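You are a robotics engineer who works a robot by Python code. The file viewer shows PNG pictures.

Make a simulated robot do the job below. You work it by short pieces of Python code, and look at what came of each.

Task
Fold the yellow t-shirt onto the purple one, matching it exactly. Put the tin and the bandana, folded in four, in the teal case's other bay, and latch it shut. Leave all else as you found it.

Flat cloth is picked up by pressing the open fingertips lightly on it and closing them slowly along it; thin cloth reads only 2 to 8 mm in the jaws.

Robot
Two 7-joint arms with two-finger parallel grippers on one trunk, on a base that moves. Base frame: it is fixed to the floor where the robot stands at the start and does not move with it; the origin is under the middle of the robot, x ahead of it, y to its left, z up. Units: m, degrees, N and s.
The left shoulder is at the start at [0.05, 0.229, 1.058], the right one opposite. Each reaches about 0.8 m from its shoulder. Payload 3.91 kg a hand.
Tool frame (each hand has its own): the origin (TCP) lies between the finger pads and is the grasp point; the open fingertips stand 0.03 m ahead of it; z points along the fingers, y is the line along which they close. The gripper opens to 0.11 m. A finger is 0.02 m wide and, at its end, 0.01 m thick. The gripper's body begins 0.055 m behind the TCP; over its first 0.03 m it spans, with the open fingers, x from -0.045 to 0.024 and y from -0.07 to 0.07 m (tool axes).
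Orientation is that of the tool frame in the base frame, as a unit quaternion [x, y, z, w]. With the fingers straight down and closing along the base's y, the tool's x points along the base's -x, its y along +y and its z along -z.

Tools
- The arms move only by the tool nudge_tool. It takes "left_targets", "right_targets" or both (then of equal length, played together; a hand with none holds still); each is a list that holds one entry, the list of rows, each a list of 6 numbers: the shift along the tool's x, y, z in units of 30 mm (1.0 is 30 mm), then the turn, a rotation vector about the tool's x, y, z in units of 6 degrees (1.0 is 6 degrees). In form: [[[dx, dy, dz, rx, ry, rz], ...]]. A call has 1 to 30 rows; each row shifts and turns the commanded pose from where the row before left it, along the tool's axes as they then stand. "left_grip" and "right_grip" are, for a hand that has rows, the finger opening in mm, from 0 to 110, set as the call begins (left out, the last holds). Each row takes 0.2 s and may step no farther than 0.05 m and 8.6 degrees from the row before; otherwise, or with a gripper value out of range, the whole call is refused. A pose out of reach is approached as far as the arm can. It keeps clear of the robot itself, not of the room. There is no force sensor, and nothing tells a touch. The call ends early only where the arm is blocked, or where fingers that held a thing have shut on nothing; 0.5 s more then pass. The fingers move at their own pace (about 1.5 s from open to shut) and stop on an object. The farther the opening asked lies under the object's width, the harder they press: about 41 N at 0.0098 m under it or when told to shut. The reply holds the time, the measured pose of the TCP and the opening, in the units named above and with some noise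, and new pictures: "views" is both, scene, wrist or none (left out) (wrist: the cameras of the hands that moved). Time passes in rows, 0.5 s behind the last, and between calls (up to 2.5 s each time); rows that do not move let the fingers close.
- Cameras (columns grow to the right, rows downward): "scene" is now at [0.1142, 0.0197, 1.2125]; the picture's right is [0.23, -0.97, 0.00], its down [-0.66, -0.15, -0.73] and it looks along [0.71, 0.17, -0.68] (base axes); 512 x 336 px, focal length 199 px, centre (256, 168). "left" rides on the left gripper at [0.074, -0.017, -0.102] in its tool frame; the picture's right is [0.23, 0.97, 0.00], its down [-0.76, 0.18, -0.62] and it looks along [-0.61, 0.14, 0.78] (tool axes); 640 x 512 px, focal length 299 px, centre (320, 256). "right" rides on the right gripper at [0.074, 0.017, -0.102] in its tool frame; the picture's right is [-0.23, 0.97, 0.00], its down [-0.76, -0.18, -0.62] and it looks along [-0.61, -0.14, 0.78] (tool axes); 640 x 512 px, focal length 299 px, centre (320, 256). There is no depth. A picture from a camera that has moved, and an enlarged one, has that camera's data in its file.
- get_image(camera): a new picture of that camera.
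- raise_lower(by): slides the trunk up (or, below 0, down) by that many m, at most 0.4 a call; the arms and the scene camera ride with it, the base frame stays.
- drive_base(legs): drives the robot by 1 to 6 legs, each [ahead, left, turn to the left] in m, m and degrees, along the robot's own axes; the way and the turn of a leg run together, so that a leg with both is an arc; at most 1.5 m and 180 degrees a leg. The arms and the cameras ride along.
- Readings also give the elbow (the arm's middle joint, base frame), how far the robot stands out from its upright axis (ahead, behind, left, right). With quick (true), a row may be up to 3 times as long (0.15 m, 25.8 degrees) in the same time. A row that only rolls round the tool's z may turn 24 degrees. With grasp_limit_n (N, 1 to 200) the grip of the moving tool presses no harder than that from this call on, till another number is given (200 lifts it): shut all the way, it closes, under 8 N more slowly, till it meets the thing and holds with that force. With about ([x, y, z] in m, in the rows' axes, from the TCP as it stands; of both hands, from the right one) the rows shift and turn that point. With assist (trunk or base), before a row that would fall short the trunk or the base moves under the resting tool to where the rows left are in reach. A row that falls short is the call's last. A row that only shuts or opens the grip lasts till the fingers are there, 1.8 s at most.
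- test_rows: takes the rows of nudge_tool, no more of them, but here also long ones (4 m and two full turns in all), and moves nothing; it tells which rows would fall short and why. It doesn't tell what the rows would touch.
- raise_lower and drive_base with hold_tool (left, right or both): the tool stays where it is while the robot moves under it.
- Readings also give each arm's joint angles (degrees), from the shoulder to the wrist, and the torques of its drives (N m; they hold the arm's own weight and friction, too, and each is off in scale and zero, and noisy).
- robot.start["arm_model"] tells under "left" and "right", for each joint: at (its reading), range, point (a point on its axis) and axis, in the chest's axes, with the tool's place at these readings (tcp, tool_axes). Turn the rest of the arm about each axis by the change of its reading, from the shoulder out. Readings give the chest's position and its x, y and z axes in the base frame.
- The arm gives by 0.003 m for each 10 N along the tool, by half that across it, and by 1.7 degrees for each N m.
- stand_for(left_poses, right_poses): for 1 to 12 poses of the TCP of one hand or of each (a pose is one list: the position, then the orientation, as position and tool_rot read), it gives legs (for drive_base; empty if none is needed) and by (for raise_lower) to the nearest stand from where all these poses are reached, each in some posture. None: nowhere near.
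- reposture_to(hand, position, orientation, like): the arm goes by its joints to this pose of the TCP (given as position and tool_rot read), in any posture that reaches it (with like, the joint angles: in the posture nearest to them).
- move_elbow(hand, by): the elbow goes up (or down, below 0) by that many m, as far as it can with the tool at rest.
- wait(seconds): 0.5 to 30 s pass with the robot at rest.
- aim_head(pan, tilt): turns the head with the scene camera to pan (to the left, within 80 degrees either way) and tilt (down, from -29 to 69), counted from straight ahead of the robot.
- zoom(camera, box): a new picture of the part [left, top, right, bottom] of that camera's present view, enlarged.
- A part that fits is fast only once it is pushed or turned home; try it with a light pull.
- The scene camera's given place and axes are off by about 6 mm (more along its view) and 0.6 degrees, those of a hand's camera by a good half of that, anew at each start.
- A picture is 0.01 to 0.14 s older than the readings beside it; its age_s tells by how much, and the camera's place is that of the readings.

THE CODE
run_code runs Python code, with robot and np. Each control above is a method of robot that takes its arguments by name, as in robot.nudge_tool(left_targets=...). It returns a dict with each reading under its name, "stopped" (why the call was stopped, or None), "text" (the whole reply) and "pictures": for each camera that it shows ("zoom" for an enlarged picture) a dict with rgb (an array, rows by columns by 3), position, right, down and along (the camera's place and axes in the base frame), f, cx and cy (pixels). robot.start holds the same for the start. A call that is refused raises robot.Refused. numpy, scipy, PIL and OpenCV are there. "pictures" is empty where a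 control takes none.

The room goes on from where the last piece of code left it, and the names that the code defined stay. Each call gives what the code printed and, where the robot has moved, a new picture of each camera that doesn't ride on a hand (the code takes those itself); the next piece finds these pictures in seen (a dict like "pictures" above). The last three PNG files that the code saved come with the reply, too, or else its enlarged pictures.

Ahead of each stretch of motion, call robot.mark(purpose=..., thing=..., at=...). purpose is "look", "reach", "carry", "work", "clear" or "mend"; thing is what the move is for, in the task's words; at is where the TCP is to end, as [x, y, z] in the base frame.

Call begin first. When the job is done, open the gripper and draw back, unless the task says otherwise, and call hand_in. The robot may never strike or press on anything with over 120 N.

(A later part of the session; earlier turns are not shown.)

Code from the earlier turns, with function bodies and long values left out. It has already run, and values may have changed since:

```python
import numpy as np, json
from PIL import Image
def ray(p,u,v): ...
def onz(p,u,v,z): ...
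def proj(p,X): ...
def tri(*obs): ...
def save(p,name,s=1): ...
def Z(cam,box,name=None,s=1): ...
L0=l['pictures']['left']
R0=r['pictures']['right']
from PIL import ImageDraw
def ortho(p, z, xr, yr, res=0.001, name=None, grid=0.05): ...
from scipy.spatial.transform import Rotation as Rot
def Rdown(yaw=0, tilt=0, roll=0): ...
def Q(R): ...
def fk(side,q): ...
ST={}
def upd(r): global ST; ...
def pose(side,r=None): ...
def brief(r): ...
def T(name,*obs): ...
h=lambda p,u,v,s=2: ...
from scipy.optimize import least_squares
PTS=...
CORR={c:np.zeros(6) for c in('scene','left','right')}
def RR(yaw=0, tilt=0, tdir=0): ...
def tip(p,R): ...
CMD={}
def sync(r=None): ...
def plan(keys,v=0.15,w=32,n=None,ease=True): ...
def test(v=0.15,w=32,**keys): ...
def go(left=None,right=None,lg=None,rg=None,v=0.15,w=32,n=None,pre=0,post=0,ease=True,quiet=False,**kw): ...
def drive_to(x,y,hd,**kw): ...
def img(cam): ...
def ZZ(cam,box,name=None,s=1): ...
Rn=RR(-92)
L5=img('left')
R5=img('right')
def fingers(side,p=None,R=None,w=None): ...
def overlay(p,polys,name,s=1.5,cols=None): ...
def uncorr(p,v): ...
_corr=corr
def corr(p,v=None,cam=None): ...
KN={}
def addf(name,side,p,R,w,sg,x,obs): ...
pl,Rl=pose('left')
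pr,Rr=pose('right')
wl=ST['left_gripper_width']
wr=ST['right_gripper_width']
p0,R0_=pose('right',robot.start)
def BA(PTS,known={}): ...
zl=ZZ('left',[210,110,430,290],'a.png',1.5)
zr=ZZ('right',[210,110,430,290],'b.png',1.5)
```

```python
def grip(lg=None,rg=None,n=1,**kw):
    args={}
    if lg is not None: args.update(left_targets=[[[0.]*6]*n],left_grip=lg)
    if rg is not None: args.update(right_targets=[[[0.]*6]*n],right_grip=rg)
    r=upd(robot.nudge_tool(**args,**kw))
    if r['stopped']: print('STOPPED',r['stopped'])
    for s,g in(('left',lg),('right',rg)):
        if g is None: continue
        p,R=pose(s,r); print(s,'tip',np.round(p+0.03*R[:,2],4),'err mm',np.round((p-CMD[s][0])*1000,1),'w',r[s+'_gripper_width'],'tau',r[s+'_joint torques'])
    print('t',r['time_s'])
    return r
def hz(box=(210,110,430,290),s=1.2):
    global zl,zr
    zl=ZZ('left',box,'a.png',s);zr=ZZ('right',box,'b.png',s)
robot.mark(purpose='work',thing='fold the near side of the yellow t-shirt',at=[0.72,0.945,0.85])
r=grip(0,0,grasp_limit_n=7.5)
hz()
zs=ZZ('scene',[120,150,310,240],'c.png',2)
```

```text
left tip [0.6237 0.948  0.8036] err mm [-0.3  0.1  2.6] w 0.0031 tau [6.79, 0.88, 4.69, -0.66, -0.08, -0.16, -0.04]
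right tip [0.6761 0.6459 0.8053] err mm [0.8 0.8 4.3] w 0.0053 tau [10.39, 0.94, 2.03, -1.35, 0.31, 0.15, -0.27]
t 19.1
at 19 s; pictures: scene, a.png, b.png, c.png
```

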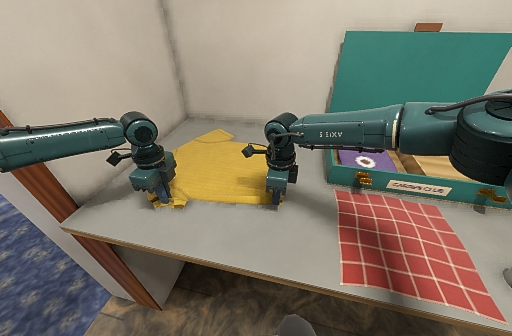

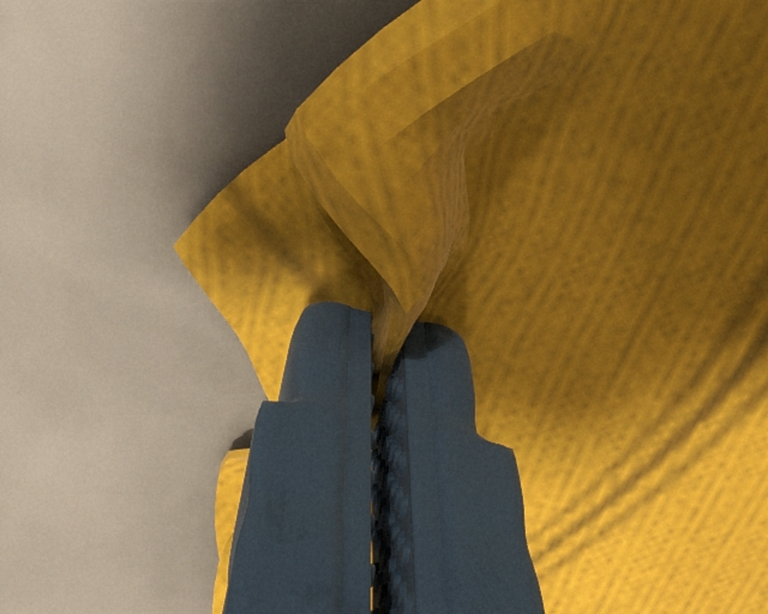

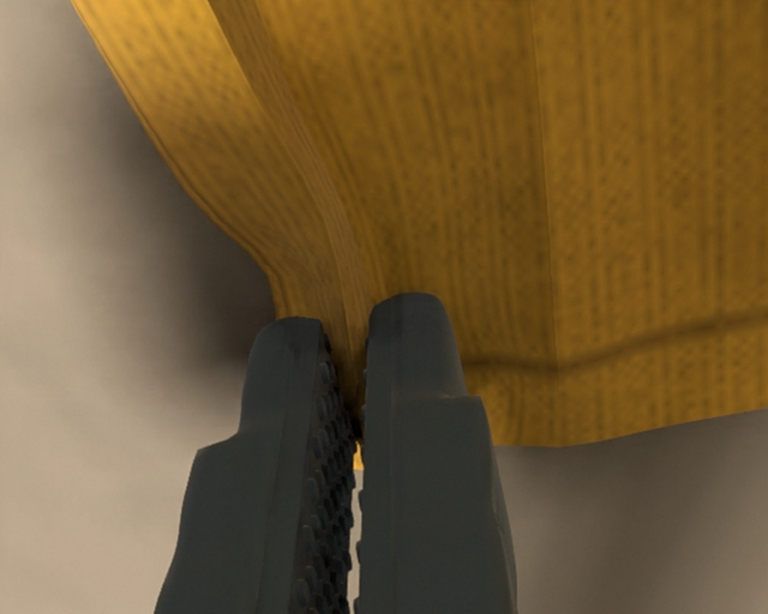

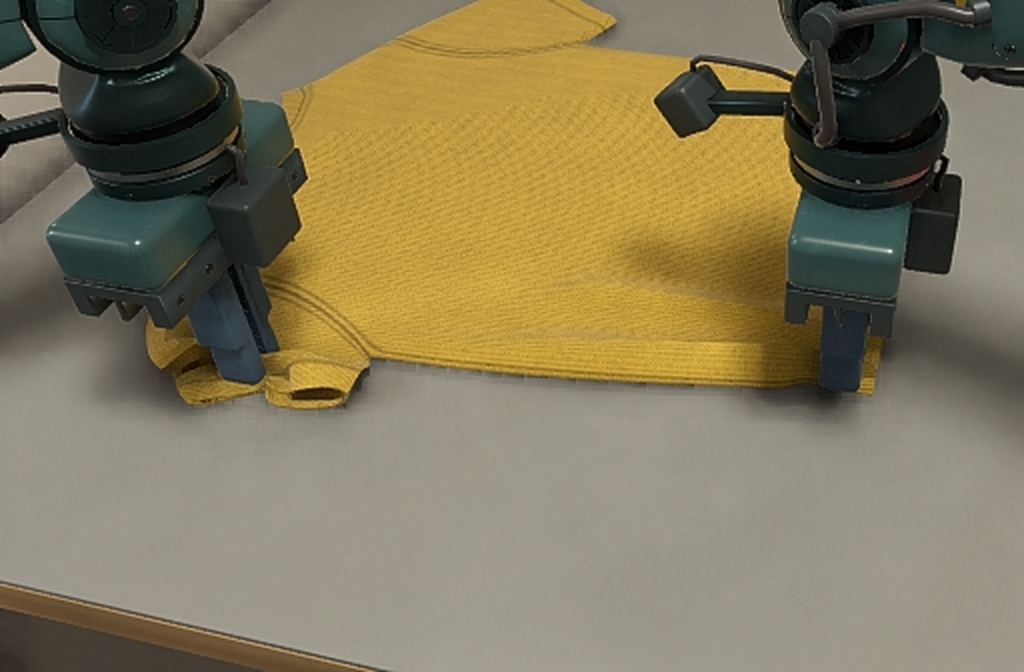

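```python
robot.mark(purpose='work',thing='draw the yellow t-shirt nearer, to reach its far side',at=[0.494,0.951,0.845])
r=go(left=[tip([0.615,0.948,0.812],Rn),tip([0.494,0.951,0.816],Rn)],right=[tip([0.666,0.645,0.812],Rn),tip([0.545,0.648,0.816],Rn)],lg=0,rg=0,v=0.08,pre=2,grasp_limit_n=25)
S6=ZZ('scene',[90,120,330,280],'a.png',2); ortho(S6,0.805,(0.4,1.05),(0.55,1.15),0.0007,'b.png')
```

```text
left tip [0.4932 0.9508 0.8163] err mm [-0.7 -0.1  0.3] deg [-0.2  0.2  0.2] w 0.0031 elb [0.273, 1.1539, 1.0599] 
   q [96.3, 83.7, -101.4, 130.2, 87.4, -85.6, -45.4] tau [4.26, -0.93, 5.61, -0.33, 0.1, -0.18, 0.0]
right tip [0.5453 0.6489 0.8158] err mm [ 0.3  0.8 -0.2] deg [ 0.2 -0.   0.1] w 0.004 elb [0.516, 0.374, 1.155] 
   q [109.6, 6.5, -114.2, 102.0, -73.9, 65.3, -0.2] tau [11.58, 2.01, 4.17, -2.03, 0.18, 0.08, -0.24]
t 21.8 chest [0.1703, 0.6192, 1.0585]
at 22 s; pictures: scene, a.png, b.png
```

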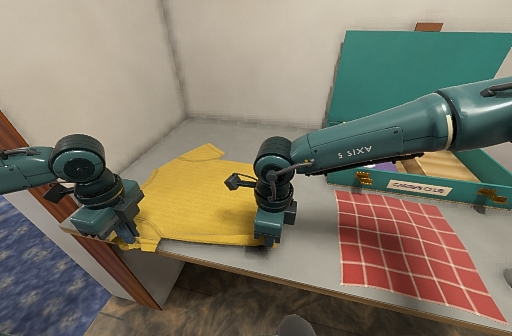

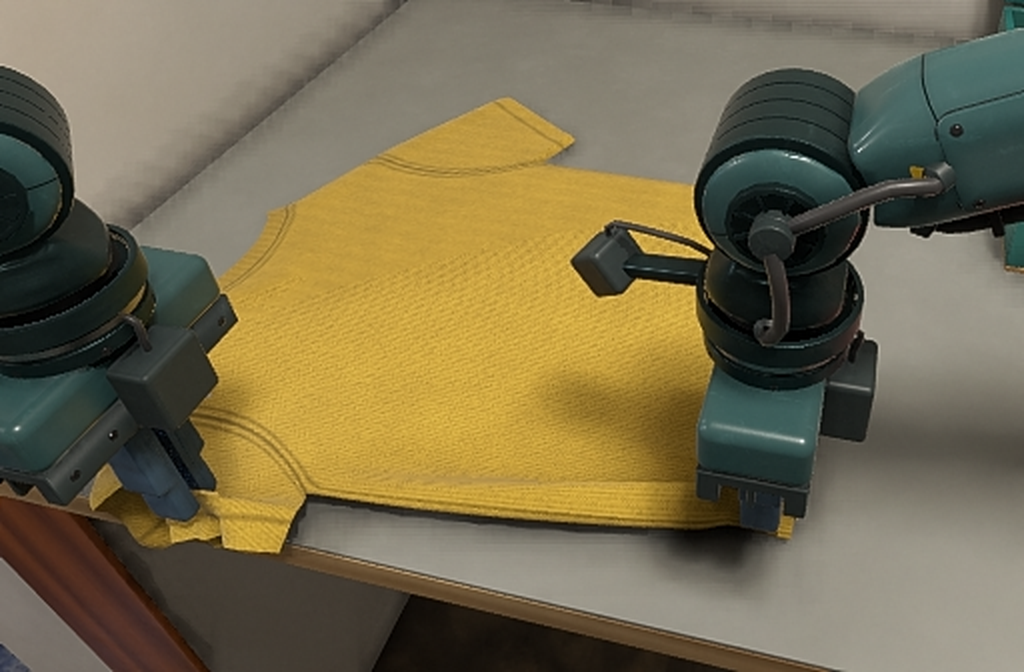

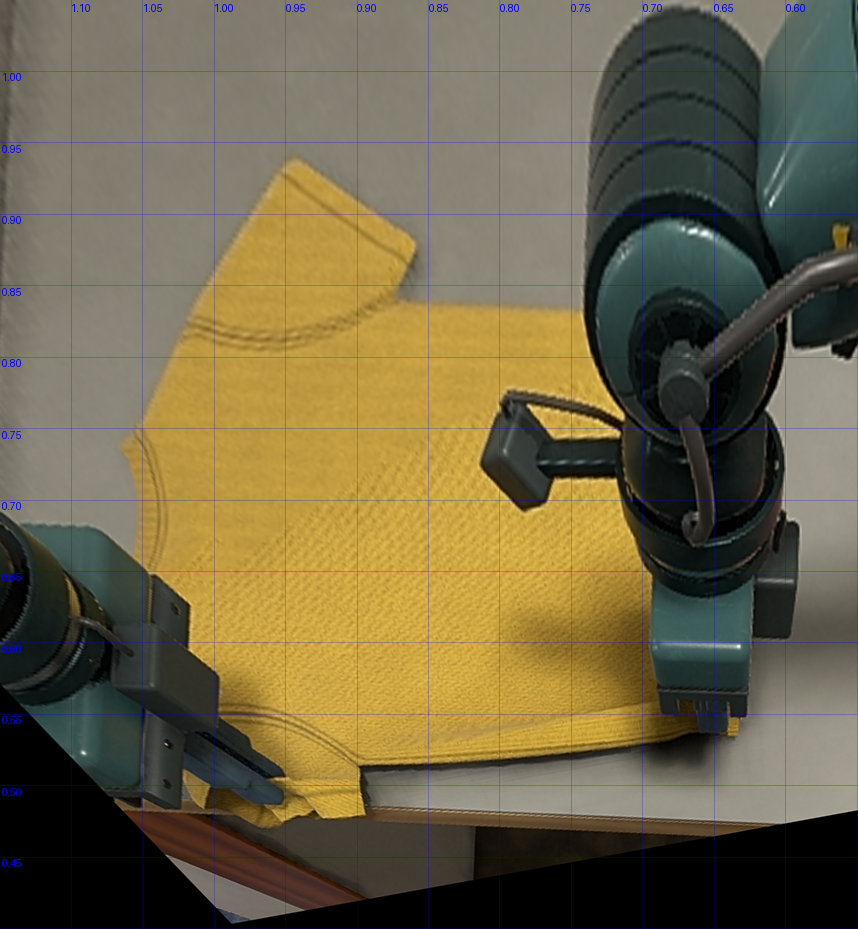

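```python
def arc(p0,p1,hgt,yaw0,yaw1,t0,t1,tdir,n=6):
    p0=np.array(p0,float);p1=np.array(p1,float);out=[]
    for i in range(1,n+1):
        a=np.pi*i/n; s=(1-np.cos(a))/2
        p=p0+(p1-p0)*s+np.array([0,0,hgt*np.sin(a)])
        out.append(tip(p,RR(yaw0+(yaw1-yaw0)*i/n,t0+(t1-t0)*i/n,tdir)))
    return out
la=arc([0.494,0.951,0.816],[0.671,0.946,0.824],0.065,-92,-92,0,22,178)
ra=arc([0.545,0.648,0.816],[0.603,0.646,0.820],0.018,-92,-92,0,22,178)
test(left=la,right=ra,v=0.1)
robot.mark(purpose='work',thing='fold the near side of the yellow t-shirt',at=[0.682,0.946,0.852])
r=go(left=la,right=ra,v=0.1)
S7=ZZ('scene',[90,120,330,280],'a.png',2); ortho(S7,0.807,(0.4,1.05),(0.55,1.15),0.0007,'b.png')
L7=img('left');R7=img('right')
Image.fromarray(np.hstack([L7['rgb'],R7['rgb']])).save('c.png')
```

```text
13 every row is in reach
left tip [0.6699 0.9462 0.8233] err mm [-1.   0.2 -0.7] deg [0.1 0.1 0.2] w 0.0031 elb [0.4691, 1.034, 1.067] 
   q [92.5, 40.2, -101.7, 62.5, 103.8, -102.9, -69.9] tau [12.82, -0.04, 5.66, -0.92, 0.19, -0.54, 0.0]
right tip [0.6032 0.6471 0.8201] err mm [0.1 1.1 0.2] deg [-0.1 -0.3 -0.1] w 0.004 elb [0.5291, 0.3961, 1.093] 
   q [97.3, 2.5, -108.9, 67.2, -56.3, 86.2, -29.2] tau [14.78, 1.69, 3.81, -1.3, 0.37, 0.17, -0.18]
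t 25.1 chest [0.1704, 0.6191, 1.0597]
at 25 s; pictures: scene, a.png, b.png, c.png
```

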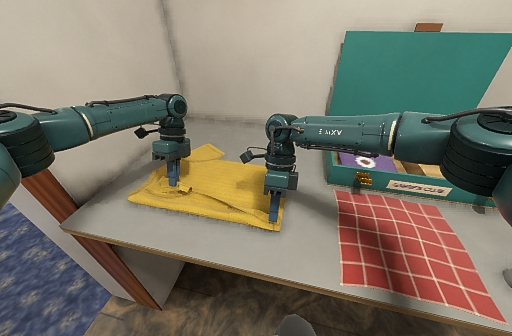

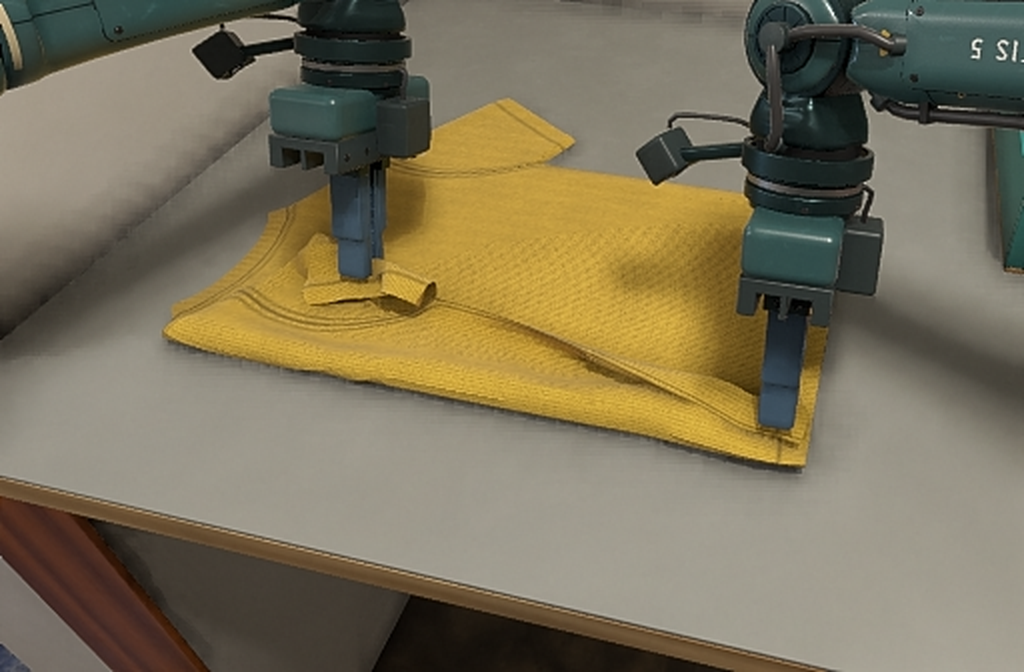

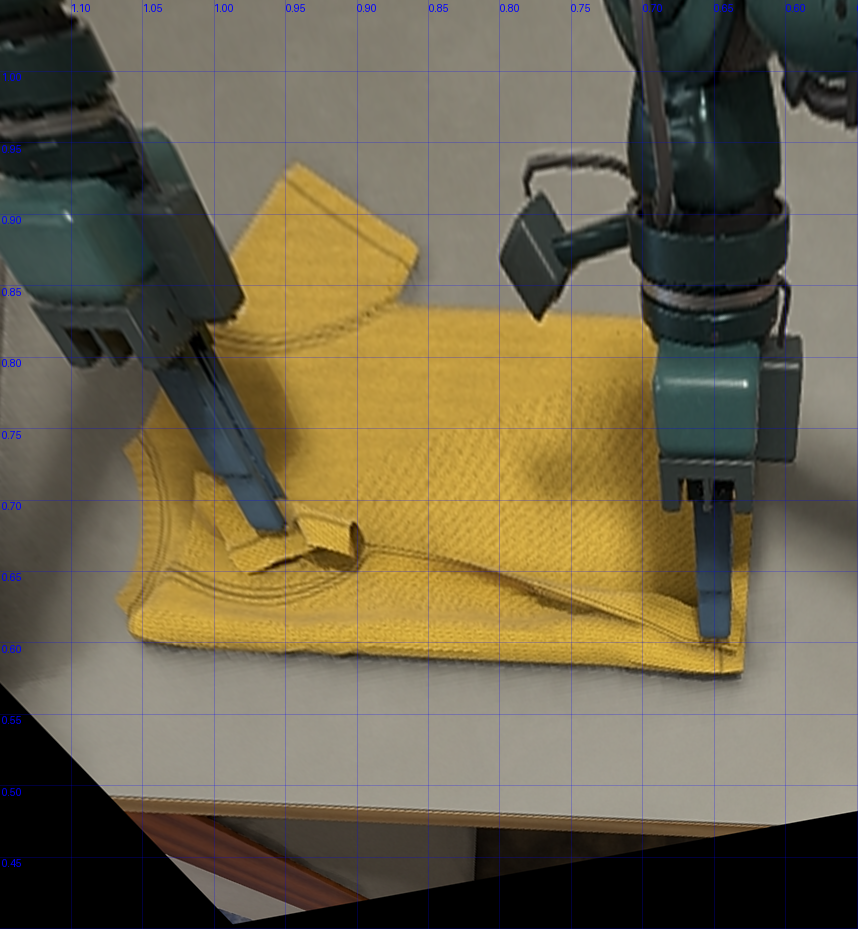

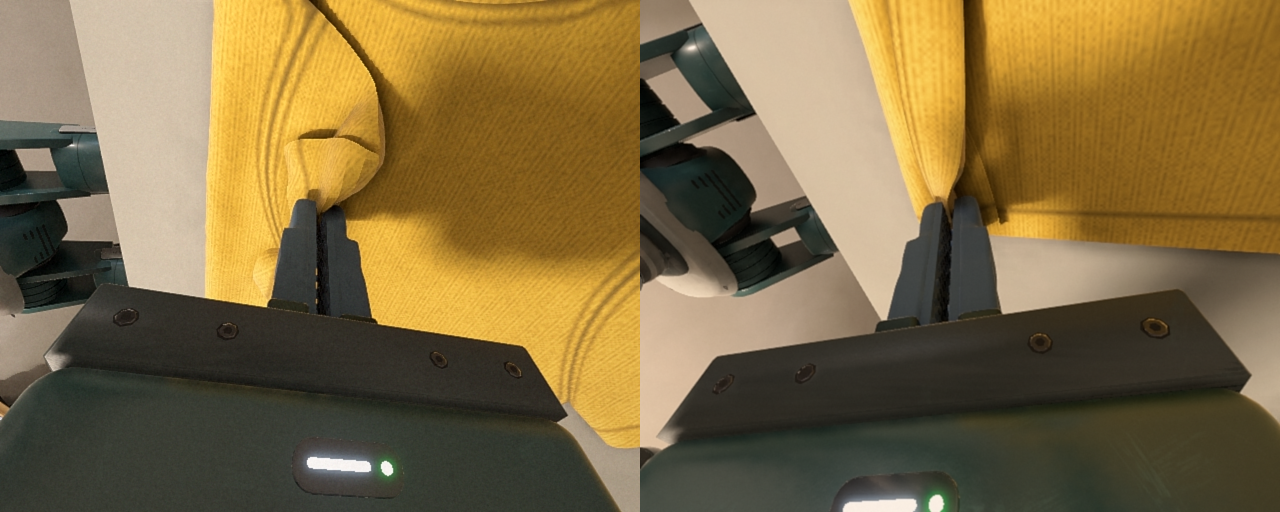

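```python
a=ortho(L7,0.807,(0.5,0.9),(0.8,1.12),0.0005,'a.png',0.02)
b=ortho(R7,0.807,(0.5,0.9),(0.55,0.85),0.0005,'b.png',0.02)
zs=ZZ('scene',[215,185,295,240],'c.png',2)
```

```text
at 25 s; pictures: a.png, b.png, c.png
```

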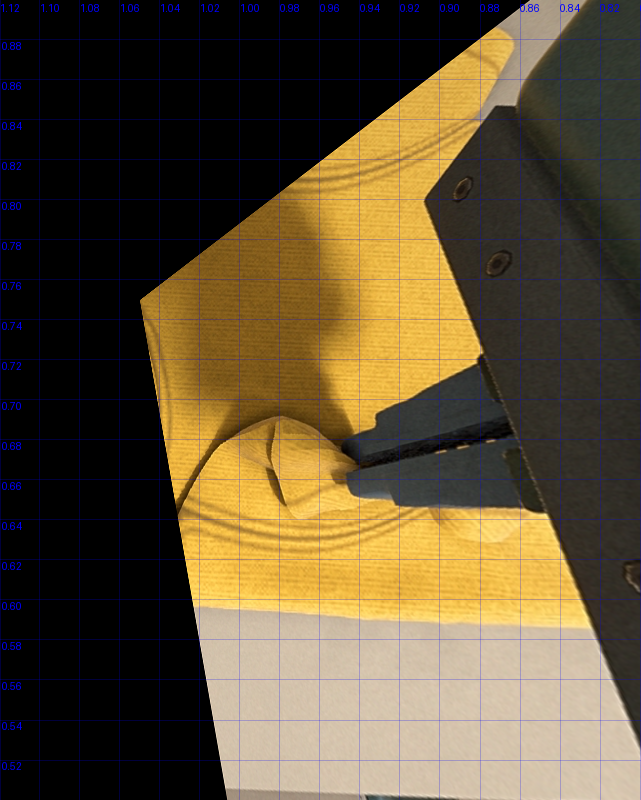

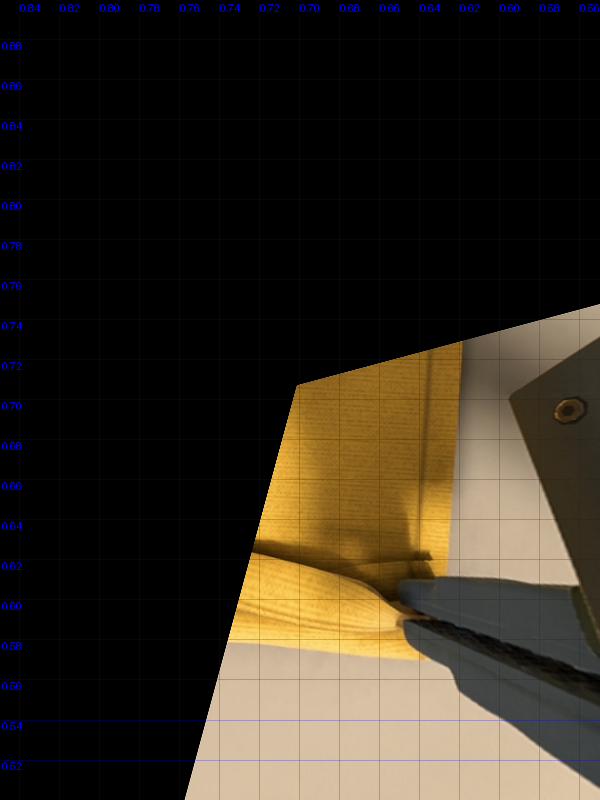

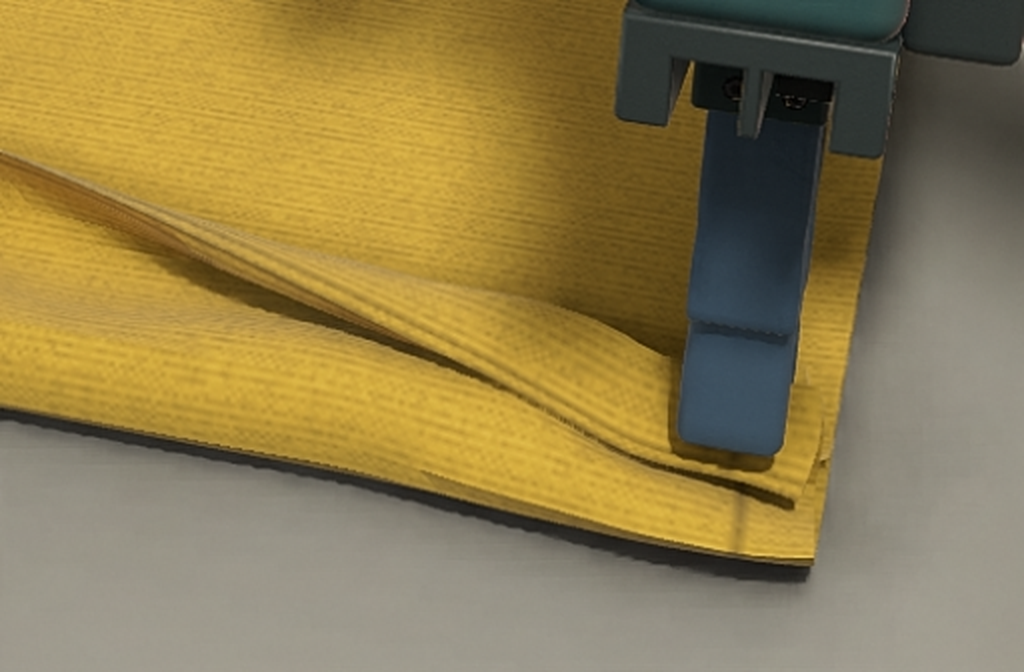

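```python
Rt=RR(-92,22,178)
r=go(left=[tip([0.657,0.946,0.822],Rt)],right=[tip([0.597,0.646,0.819],Rt)],v=0.04)
S8=ZZ('scene',[90,120,330,280]); ortho(S8,0.807,(0.5,0.95),(0.55,1.15),0.0007,'a.png')
robot.mark(purpose='clear',thing='yellow t-shirt',at=[0.70,0.94,0.90])
r=grip(24,20)
r=go(left=[tip([0.672,0.946,0.845],Rt),tip([0.70,0.94,0.875],RR(-92))],right=[tip([0.613,0.646,0.842],Rt),tip([0.67,0.64,0.875],RR(-92))],v=0.1)
S9=ZZ('scene',[90,120,330,280],'b.png',2); ortho(S9,0.807,(0.5,0.95),(0.55,1.15),0.0007,'c.png')
```

```text
left tip [0.6567 0.9461 0.822 ] err mm [-0.2  0.1 -0. ] deg [0.1 0.1 0.3] w 0.0031 elb [0.4598, 1.0459, 1.0659] 
   q [92.6, 43.0, -101.4, 67.6, 103.8, -102.4, -67.4] tau [12.54, -0.2, 5.85, -1.16, 0.22, -0.58, 0.02]
right tip [0.5976 0.6469 0.8191] err mm [0.5 0.9 0.2] deg [-0.1 -0.3 -0.1] w 0.004 elb [0.5288, 0.3931, 1.0929] 
   q [97.5, 3.0, -109.0, 69.1, -56.4, 85.5, -28.1] tau [14.22, 1.19, 3.96, -1.75, 0.42, 0.24, -0.25]
t 26.0 chest [0.1705, 0.6191, 1.0597]
left tip [0.6565 0.946  0.8219] err mm [-0.4 -0.  -0.1] w 0.0242 tau [12.74, -0.08, 5.65, -1.08, 0.18, -0.48, 0.02]
right tip [0.5972 0.6468 0.8191] err mm [0.3 0.9 0.1] w 0.0198 tau [13.95, 0.67, 3.95, -1.64, 0.43, 0.21, -0.24]
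t 27.6
left tip [0.6992 0.9404 0.8752] err mm [-0.8  0.3  0.2] deg [ 0.2 -0.   0.1] w 0.0242 elb [0.4311, 1.0742, 1.0929] 
   q [99.6, 50.3, -98.3, 81.2, 96.1, -90.1, -61.6] tau [11.21, -1.28, 6.95, -1.11, 0.05, -0.05, -0.05]
right tip [0.6705 0.6405 0.8757] err mm [0.6 0.4 0.7] deg [0.2 0.2 0.1] w 0.0198 elb [0.518, 0.3871, 1.1499] 
   q [108.1, 4.2, -110.7, 72.3, -66.1, 78.0, -25.8] tau [13.77, 1.57, 3.97, -2.48, 0.15, 0.01, -0.21]
t 29.3 chest [0.1704, 0.6192, 1.06]
at 29 s; pictures: scene, a.png, b.png, c.png
```

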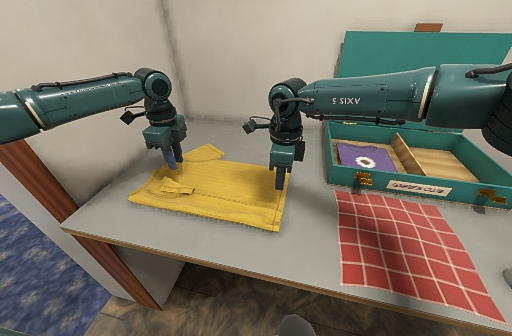

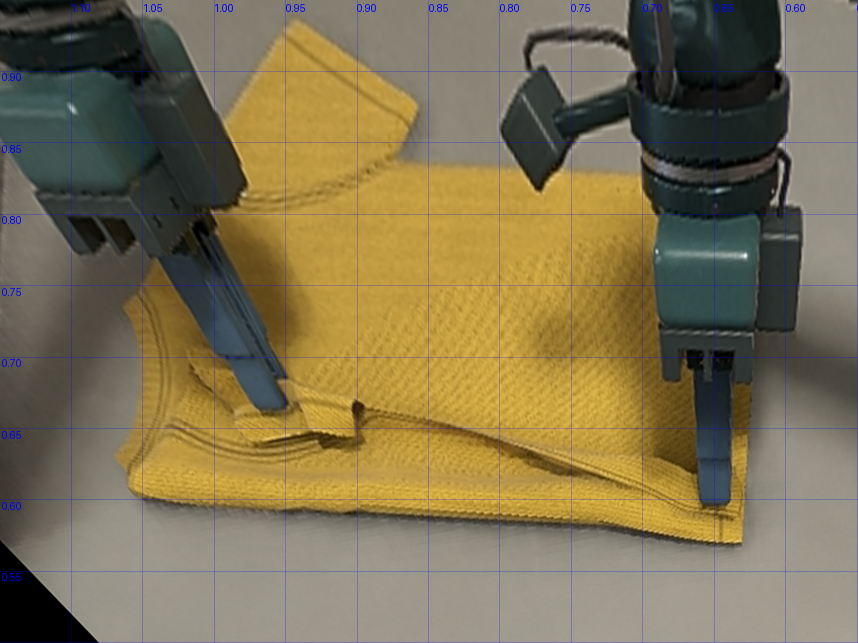

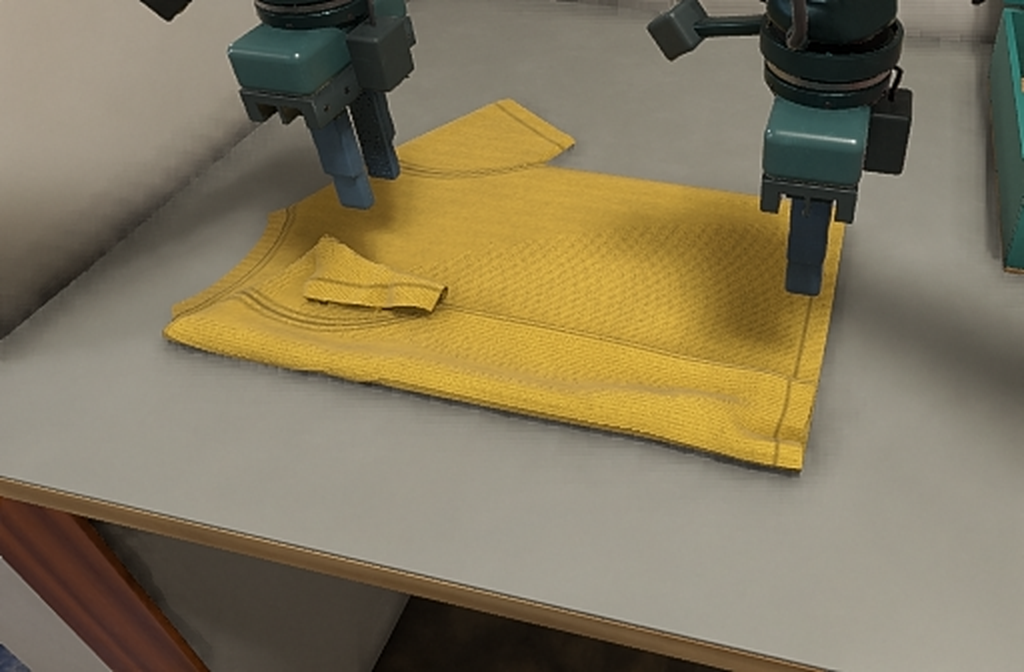

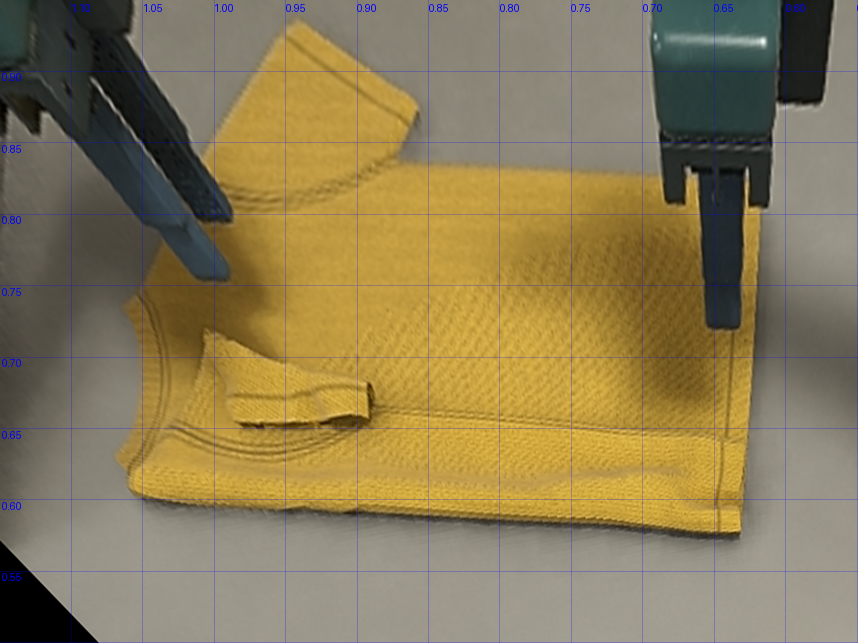

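```python
L9=img('left');R9=img('right');save(L9,'a.png',1.5)
zs=ZZ('scene',[140,160,220,212],'b.png',2)
ortho(R9,0.805,(0.5,0.95),(0.55,0.85),0.0005,'c.png',0.02)
```

```text
at 29 s; pictures: a.png, b.png, c.png
```

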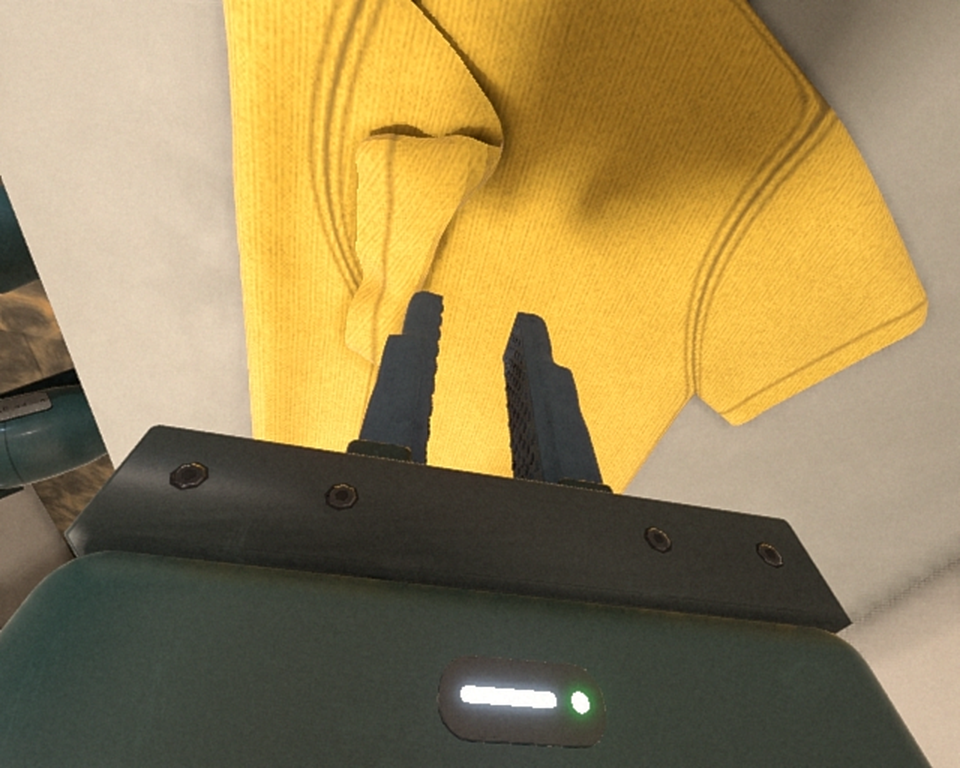

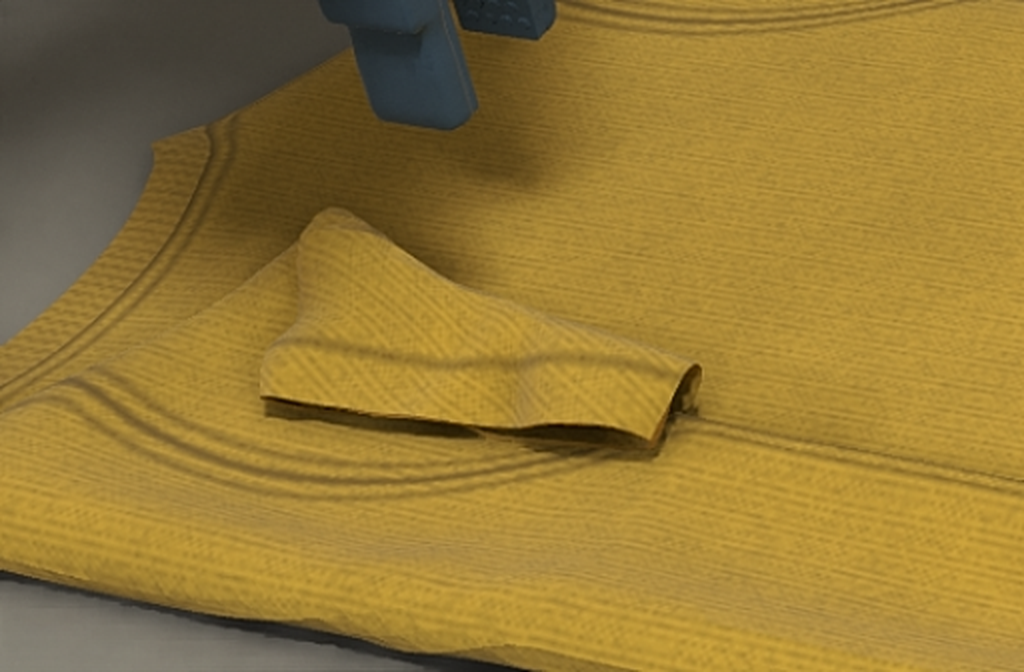

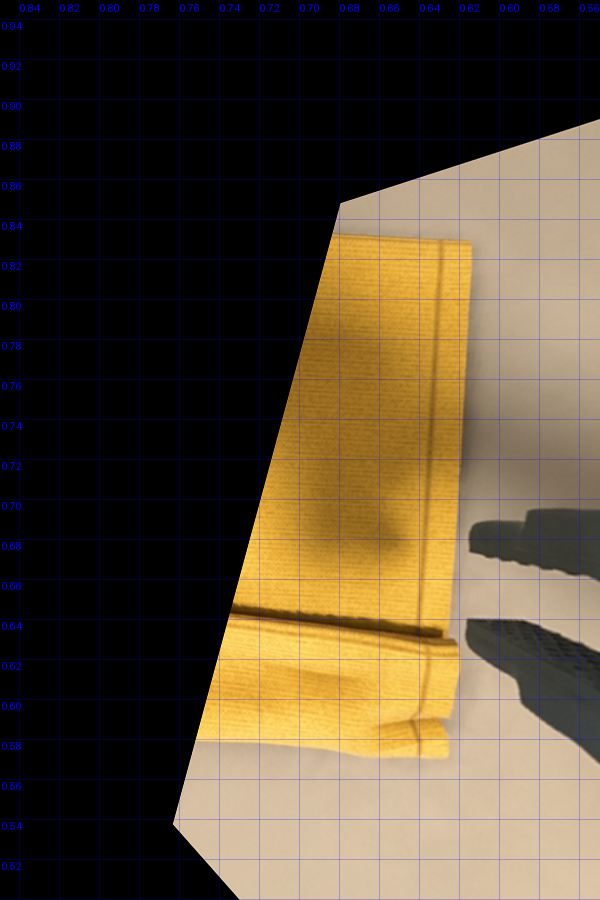

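```python
T('cuff hi',h(L9,360,146,1.5),h(zs,262,395))
T('cuff lo',h(L9,345,343,1.5),h(zs,650,440))
T('loop',h(L9,501,147,1.5),h(zs,335,208))
T('stitch hi',h(L9,394,137,1.5),h(zs,285,342))
T('far pit',h(L9,695,395,1.5),h(S9,547,164))
T('far lo',h(L9,733,425,1.5),h(S9,574,141))
T('far hi',h(L9,928,310,1.5),h(S9,508,98))
for u,v in[(695,395),(733,425),(927,303),(925,320)]: print(onz(L9,u/1.5,v/1.5,0.804))
ortho(L9,0.806,(0.55,0.97),(0.8,1.08),0.0005,'a.png',0.02)
```

```text
cuff hi [0.6472 0.9772 0.8166] [0.0005 0.0005]
cuff lo [0.645  0.8852 0.8194] [0.0017 0.0017]
loop [0.7001 0.9884 0.8252] [0.0004 0.0004]
stitch hi [0.6612 0.9817 0.8179] [0.0014 0.0014]
far pit [0.8484 0.8752 0.7999] [0.0002 0.0002]
far lo [0.8803 0.8604 0.8047] [0.0002 0.0002]
far hi [0.95   0.9506 0.7958] [0.0025 0.0025]
[0.84497615 0.87818253 0.804     ]
[0.88070442 0.86005947 0.804     ]
[0.93215484 0.95769567 0.804     ]
[0.93921808 0.94889872 0.804     ]
at 29 s; pictures: a.png
```

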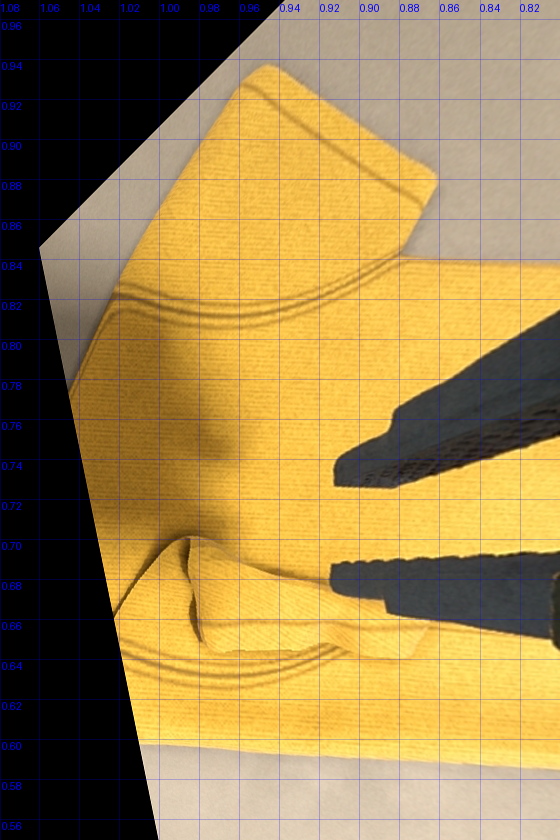

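```python
robot.mark(purpose='mend',thing='turned-back cuff of the yellow t-shirt',at=[0.755,0.955,0.844])
r=go(left=[tip([0.64,0.96,0.845],Rn),tip([0.630,0.962,0.8125],Rn)],lg=2,v=0.1)
r=go(left=[tip([0.70,0.958,0.8125],Rn),tip([0.75,0.953,0.8135],Rn),tip([0.765,0.94,0.85],Rn)],v=0.07)
L10=img('left');ortho(L10,0.806,(0.55,0.97),(0.8,1.08),0.0005,'a.png',0.02)
S10=ZZ('scene',[90,120,330,280],'b.png',2)
```

```text
left tip [0.6295 0.9617 0.8119] err mm [-0.4 -0.3 -0.6] deg [0.  0.2 0.1] w 0.0 elb [0.3751, 1.117, 1.0659] 
   q [93.6, 63.5, -99.7, 99.0, 90.7, -83.6, -56.7] tau [9.63, 0.31, 6.99, -0.07, 0.15, -0.15, -0.04]
t 31.0 chest [0.1705, 0.6191, 1.06]
left tip [0.7646 0.9404 0.8496] err mm [-0.3  0.4 -0.4] deg [0.1 0.2 0.1] w 0.0 elb [0.4761, 1.0219, 1.08] 
   q [95.7, 37.6, -99.3, 57.9, 96.9, -87.7, -72.3] tau [14.16, -0.86, 5.9, -0.95, 0.02, -0.14, -0.03]
t 33.9 chest [0.1704, 0.6194, 1.0579]
at 34 s; pictures: scene, a.png, b.png
```

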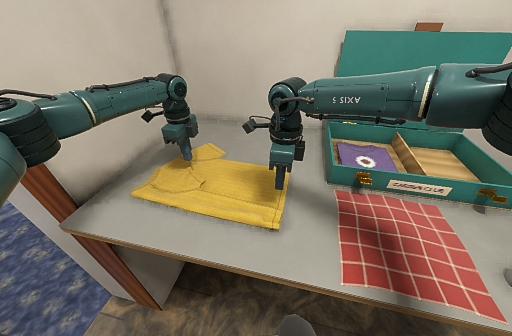

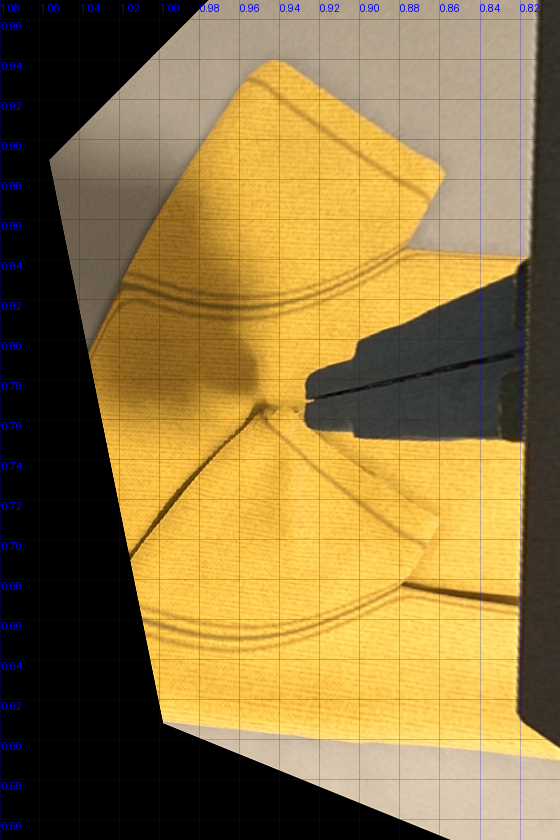

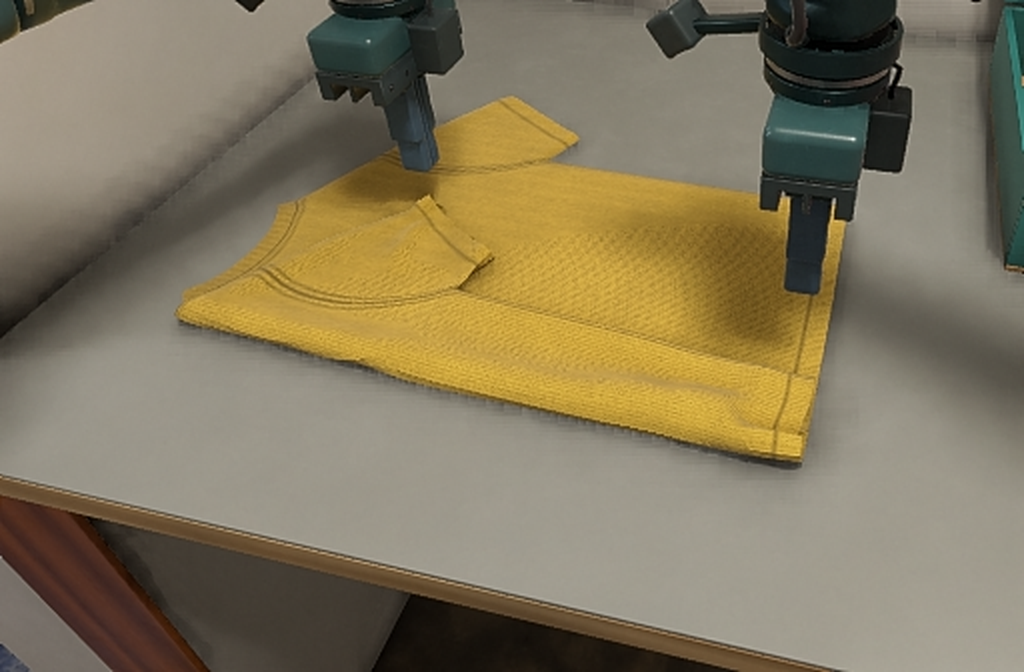

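```python
ortho(S10,0.805,(0.5,0.97),(0.58,1.12),0.0005,'a.png',0.02)
zs=ZZ('scene',[115,135,215,215],'b.png',2)
```

```text
at 34 s; pictures: a.png, b.png
```

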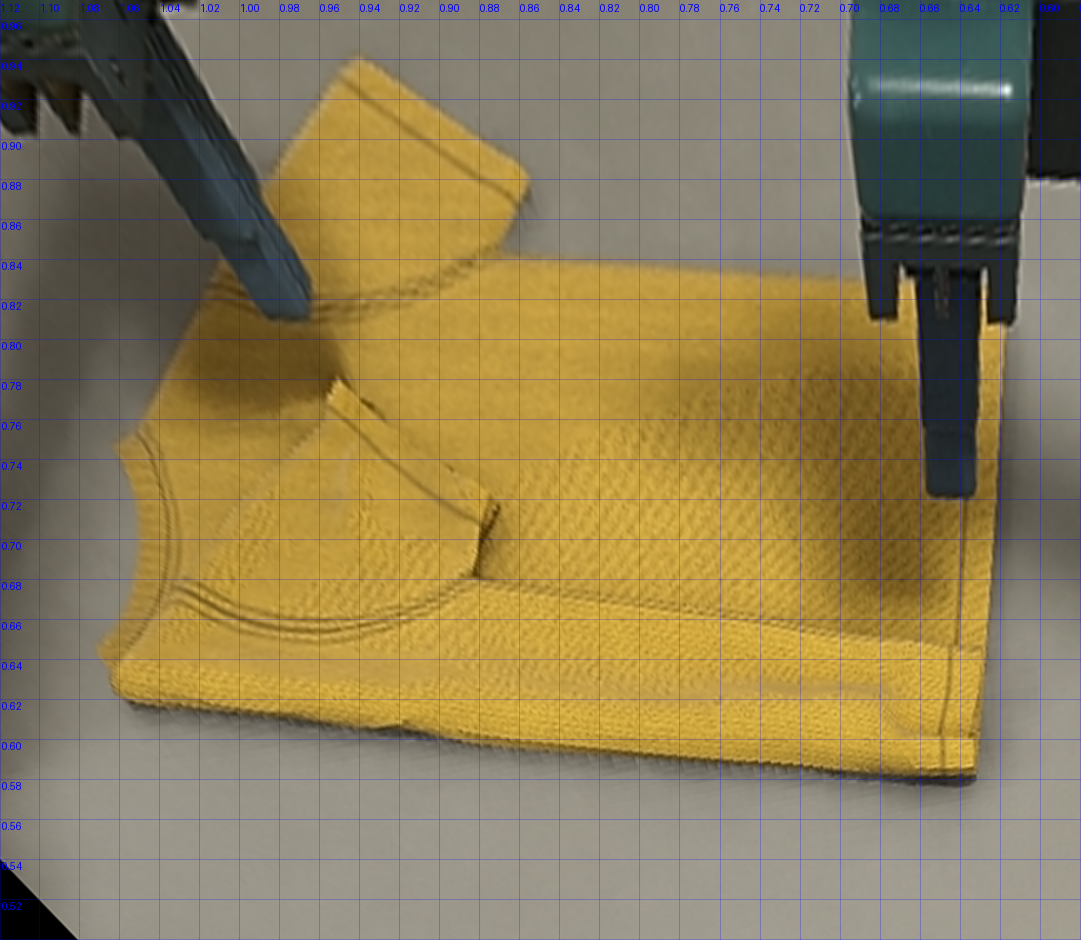

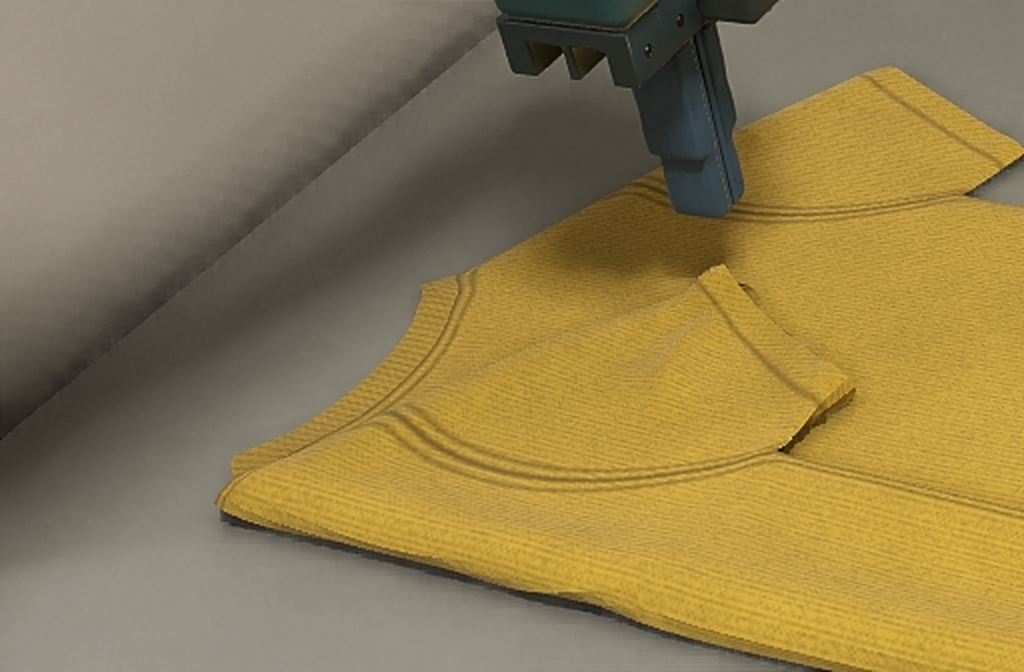

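```python
robot.mark(purpose='reach',thing='yellow t-shirt far sleeve and hem corner',at=[0.899,0.922,0.831])
drive_to(0.295,0.605,0)
Rs=RR(-92-32);Rh=RR(-93)
r=go(left=[tip([0.899,0.922,0.828],Rs)],right=[tip([0.805,0.632,0.828],Rh)],lg=38,rg=38,v=0.1)
def foot(z=0.804,box=(210,110,430,290),s=1.5,sides=('left','right')):
    for sd,n in zip(sides,('a.png','b.png')):
        zz=ZZ(sd,box);F=fingers(sd); G=[[np.r_[X[:2],z] for X in f] for f in F]
        overlay(zz,G,n,s,['blue','blue']); globals()['z'+sd[0]]=zz
foot()
```

```text
t 35.4 stopped None base [0.294, 0.6044, -0.2] chest [0.2957, 0.6044, 1.0582]
  left [0.8909 0.9236 0.8789] z [-0.006  0.003 -1.   ] y [ 0.999 -0.037 -0.006] w 0.0 elb [0.6031, 1.0072, 1.08] q [95.6, 37.6, -99.3, 57.9, 96.9, -87.7, -72.3]
  right [0.7957 0.6246 0.9049] z [ 0.     0.003 -1.   ] y [ 0.999 -0.037 -0.   ] w 0.0198 elb [0.642, 0.371, 1.149] q [108.3, 4.2, -110.7, 72.5, -66.2, 77.9, -25.6]
left tip [0.8991 0.9223 0.8285] err mm [0.  0.3 0.5] deg [-0.  -0.2  0.1] w 0.0381 elb [0.6089, 1.0, 1.0659] 
   q [92.1, 36.1, -96.9, 55.0, 94.6, -86.2, -105.2] tau [13.97, 0.53, 5.54, -0.73, -0.02, 0.03, 0.06]
right tip [0.8052 0.6318 0.8279] err mm [ 0.2 -0.3 -0.1] deg [ 0.2  0.1 -0.1] w 0.0378 elb [0.6497, 0.3841, 1.121] 
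   q [103.0, 1.7, -112.9, 68.7, -68.9, 74.5, -25.5] tau [14.24, 2.05, 3.46, -2.35, 0.03, -0.13, -0.26]
t 37.0 chest [0.296, 0.6043, 1.0582]
at 37 s; pictures: scene, a.png, b.png
```

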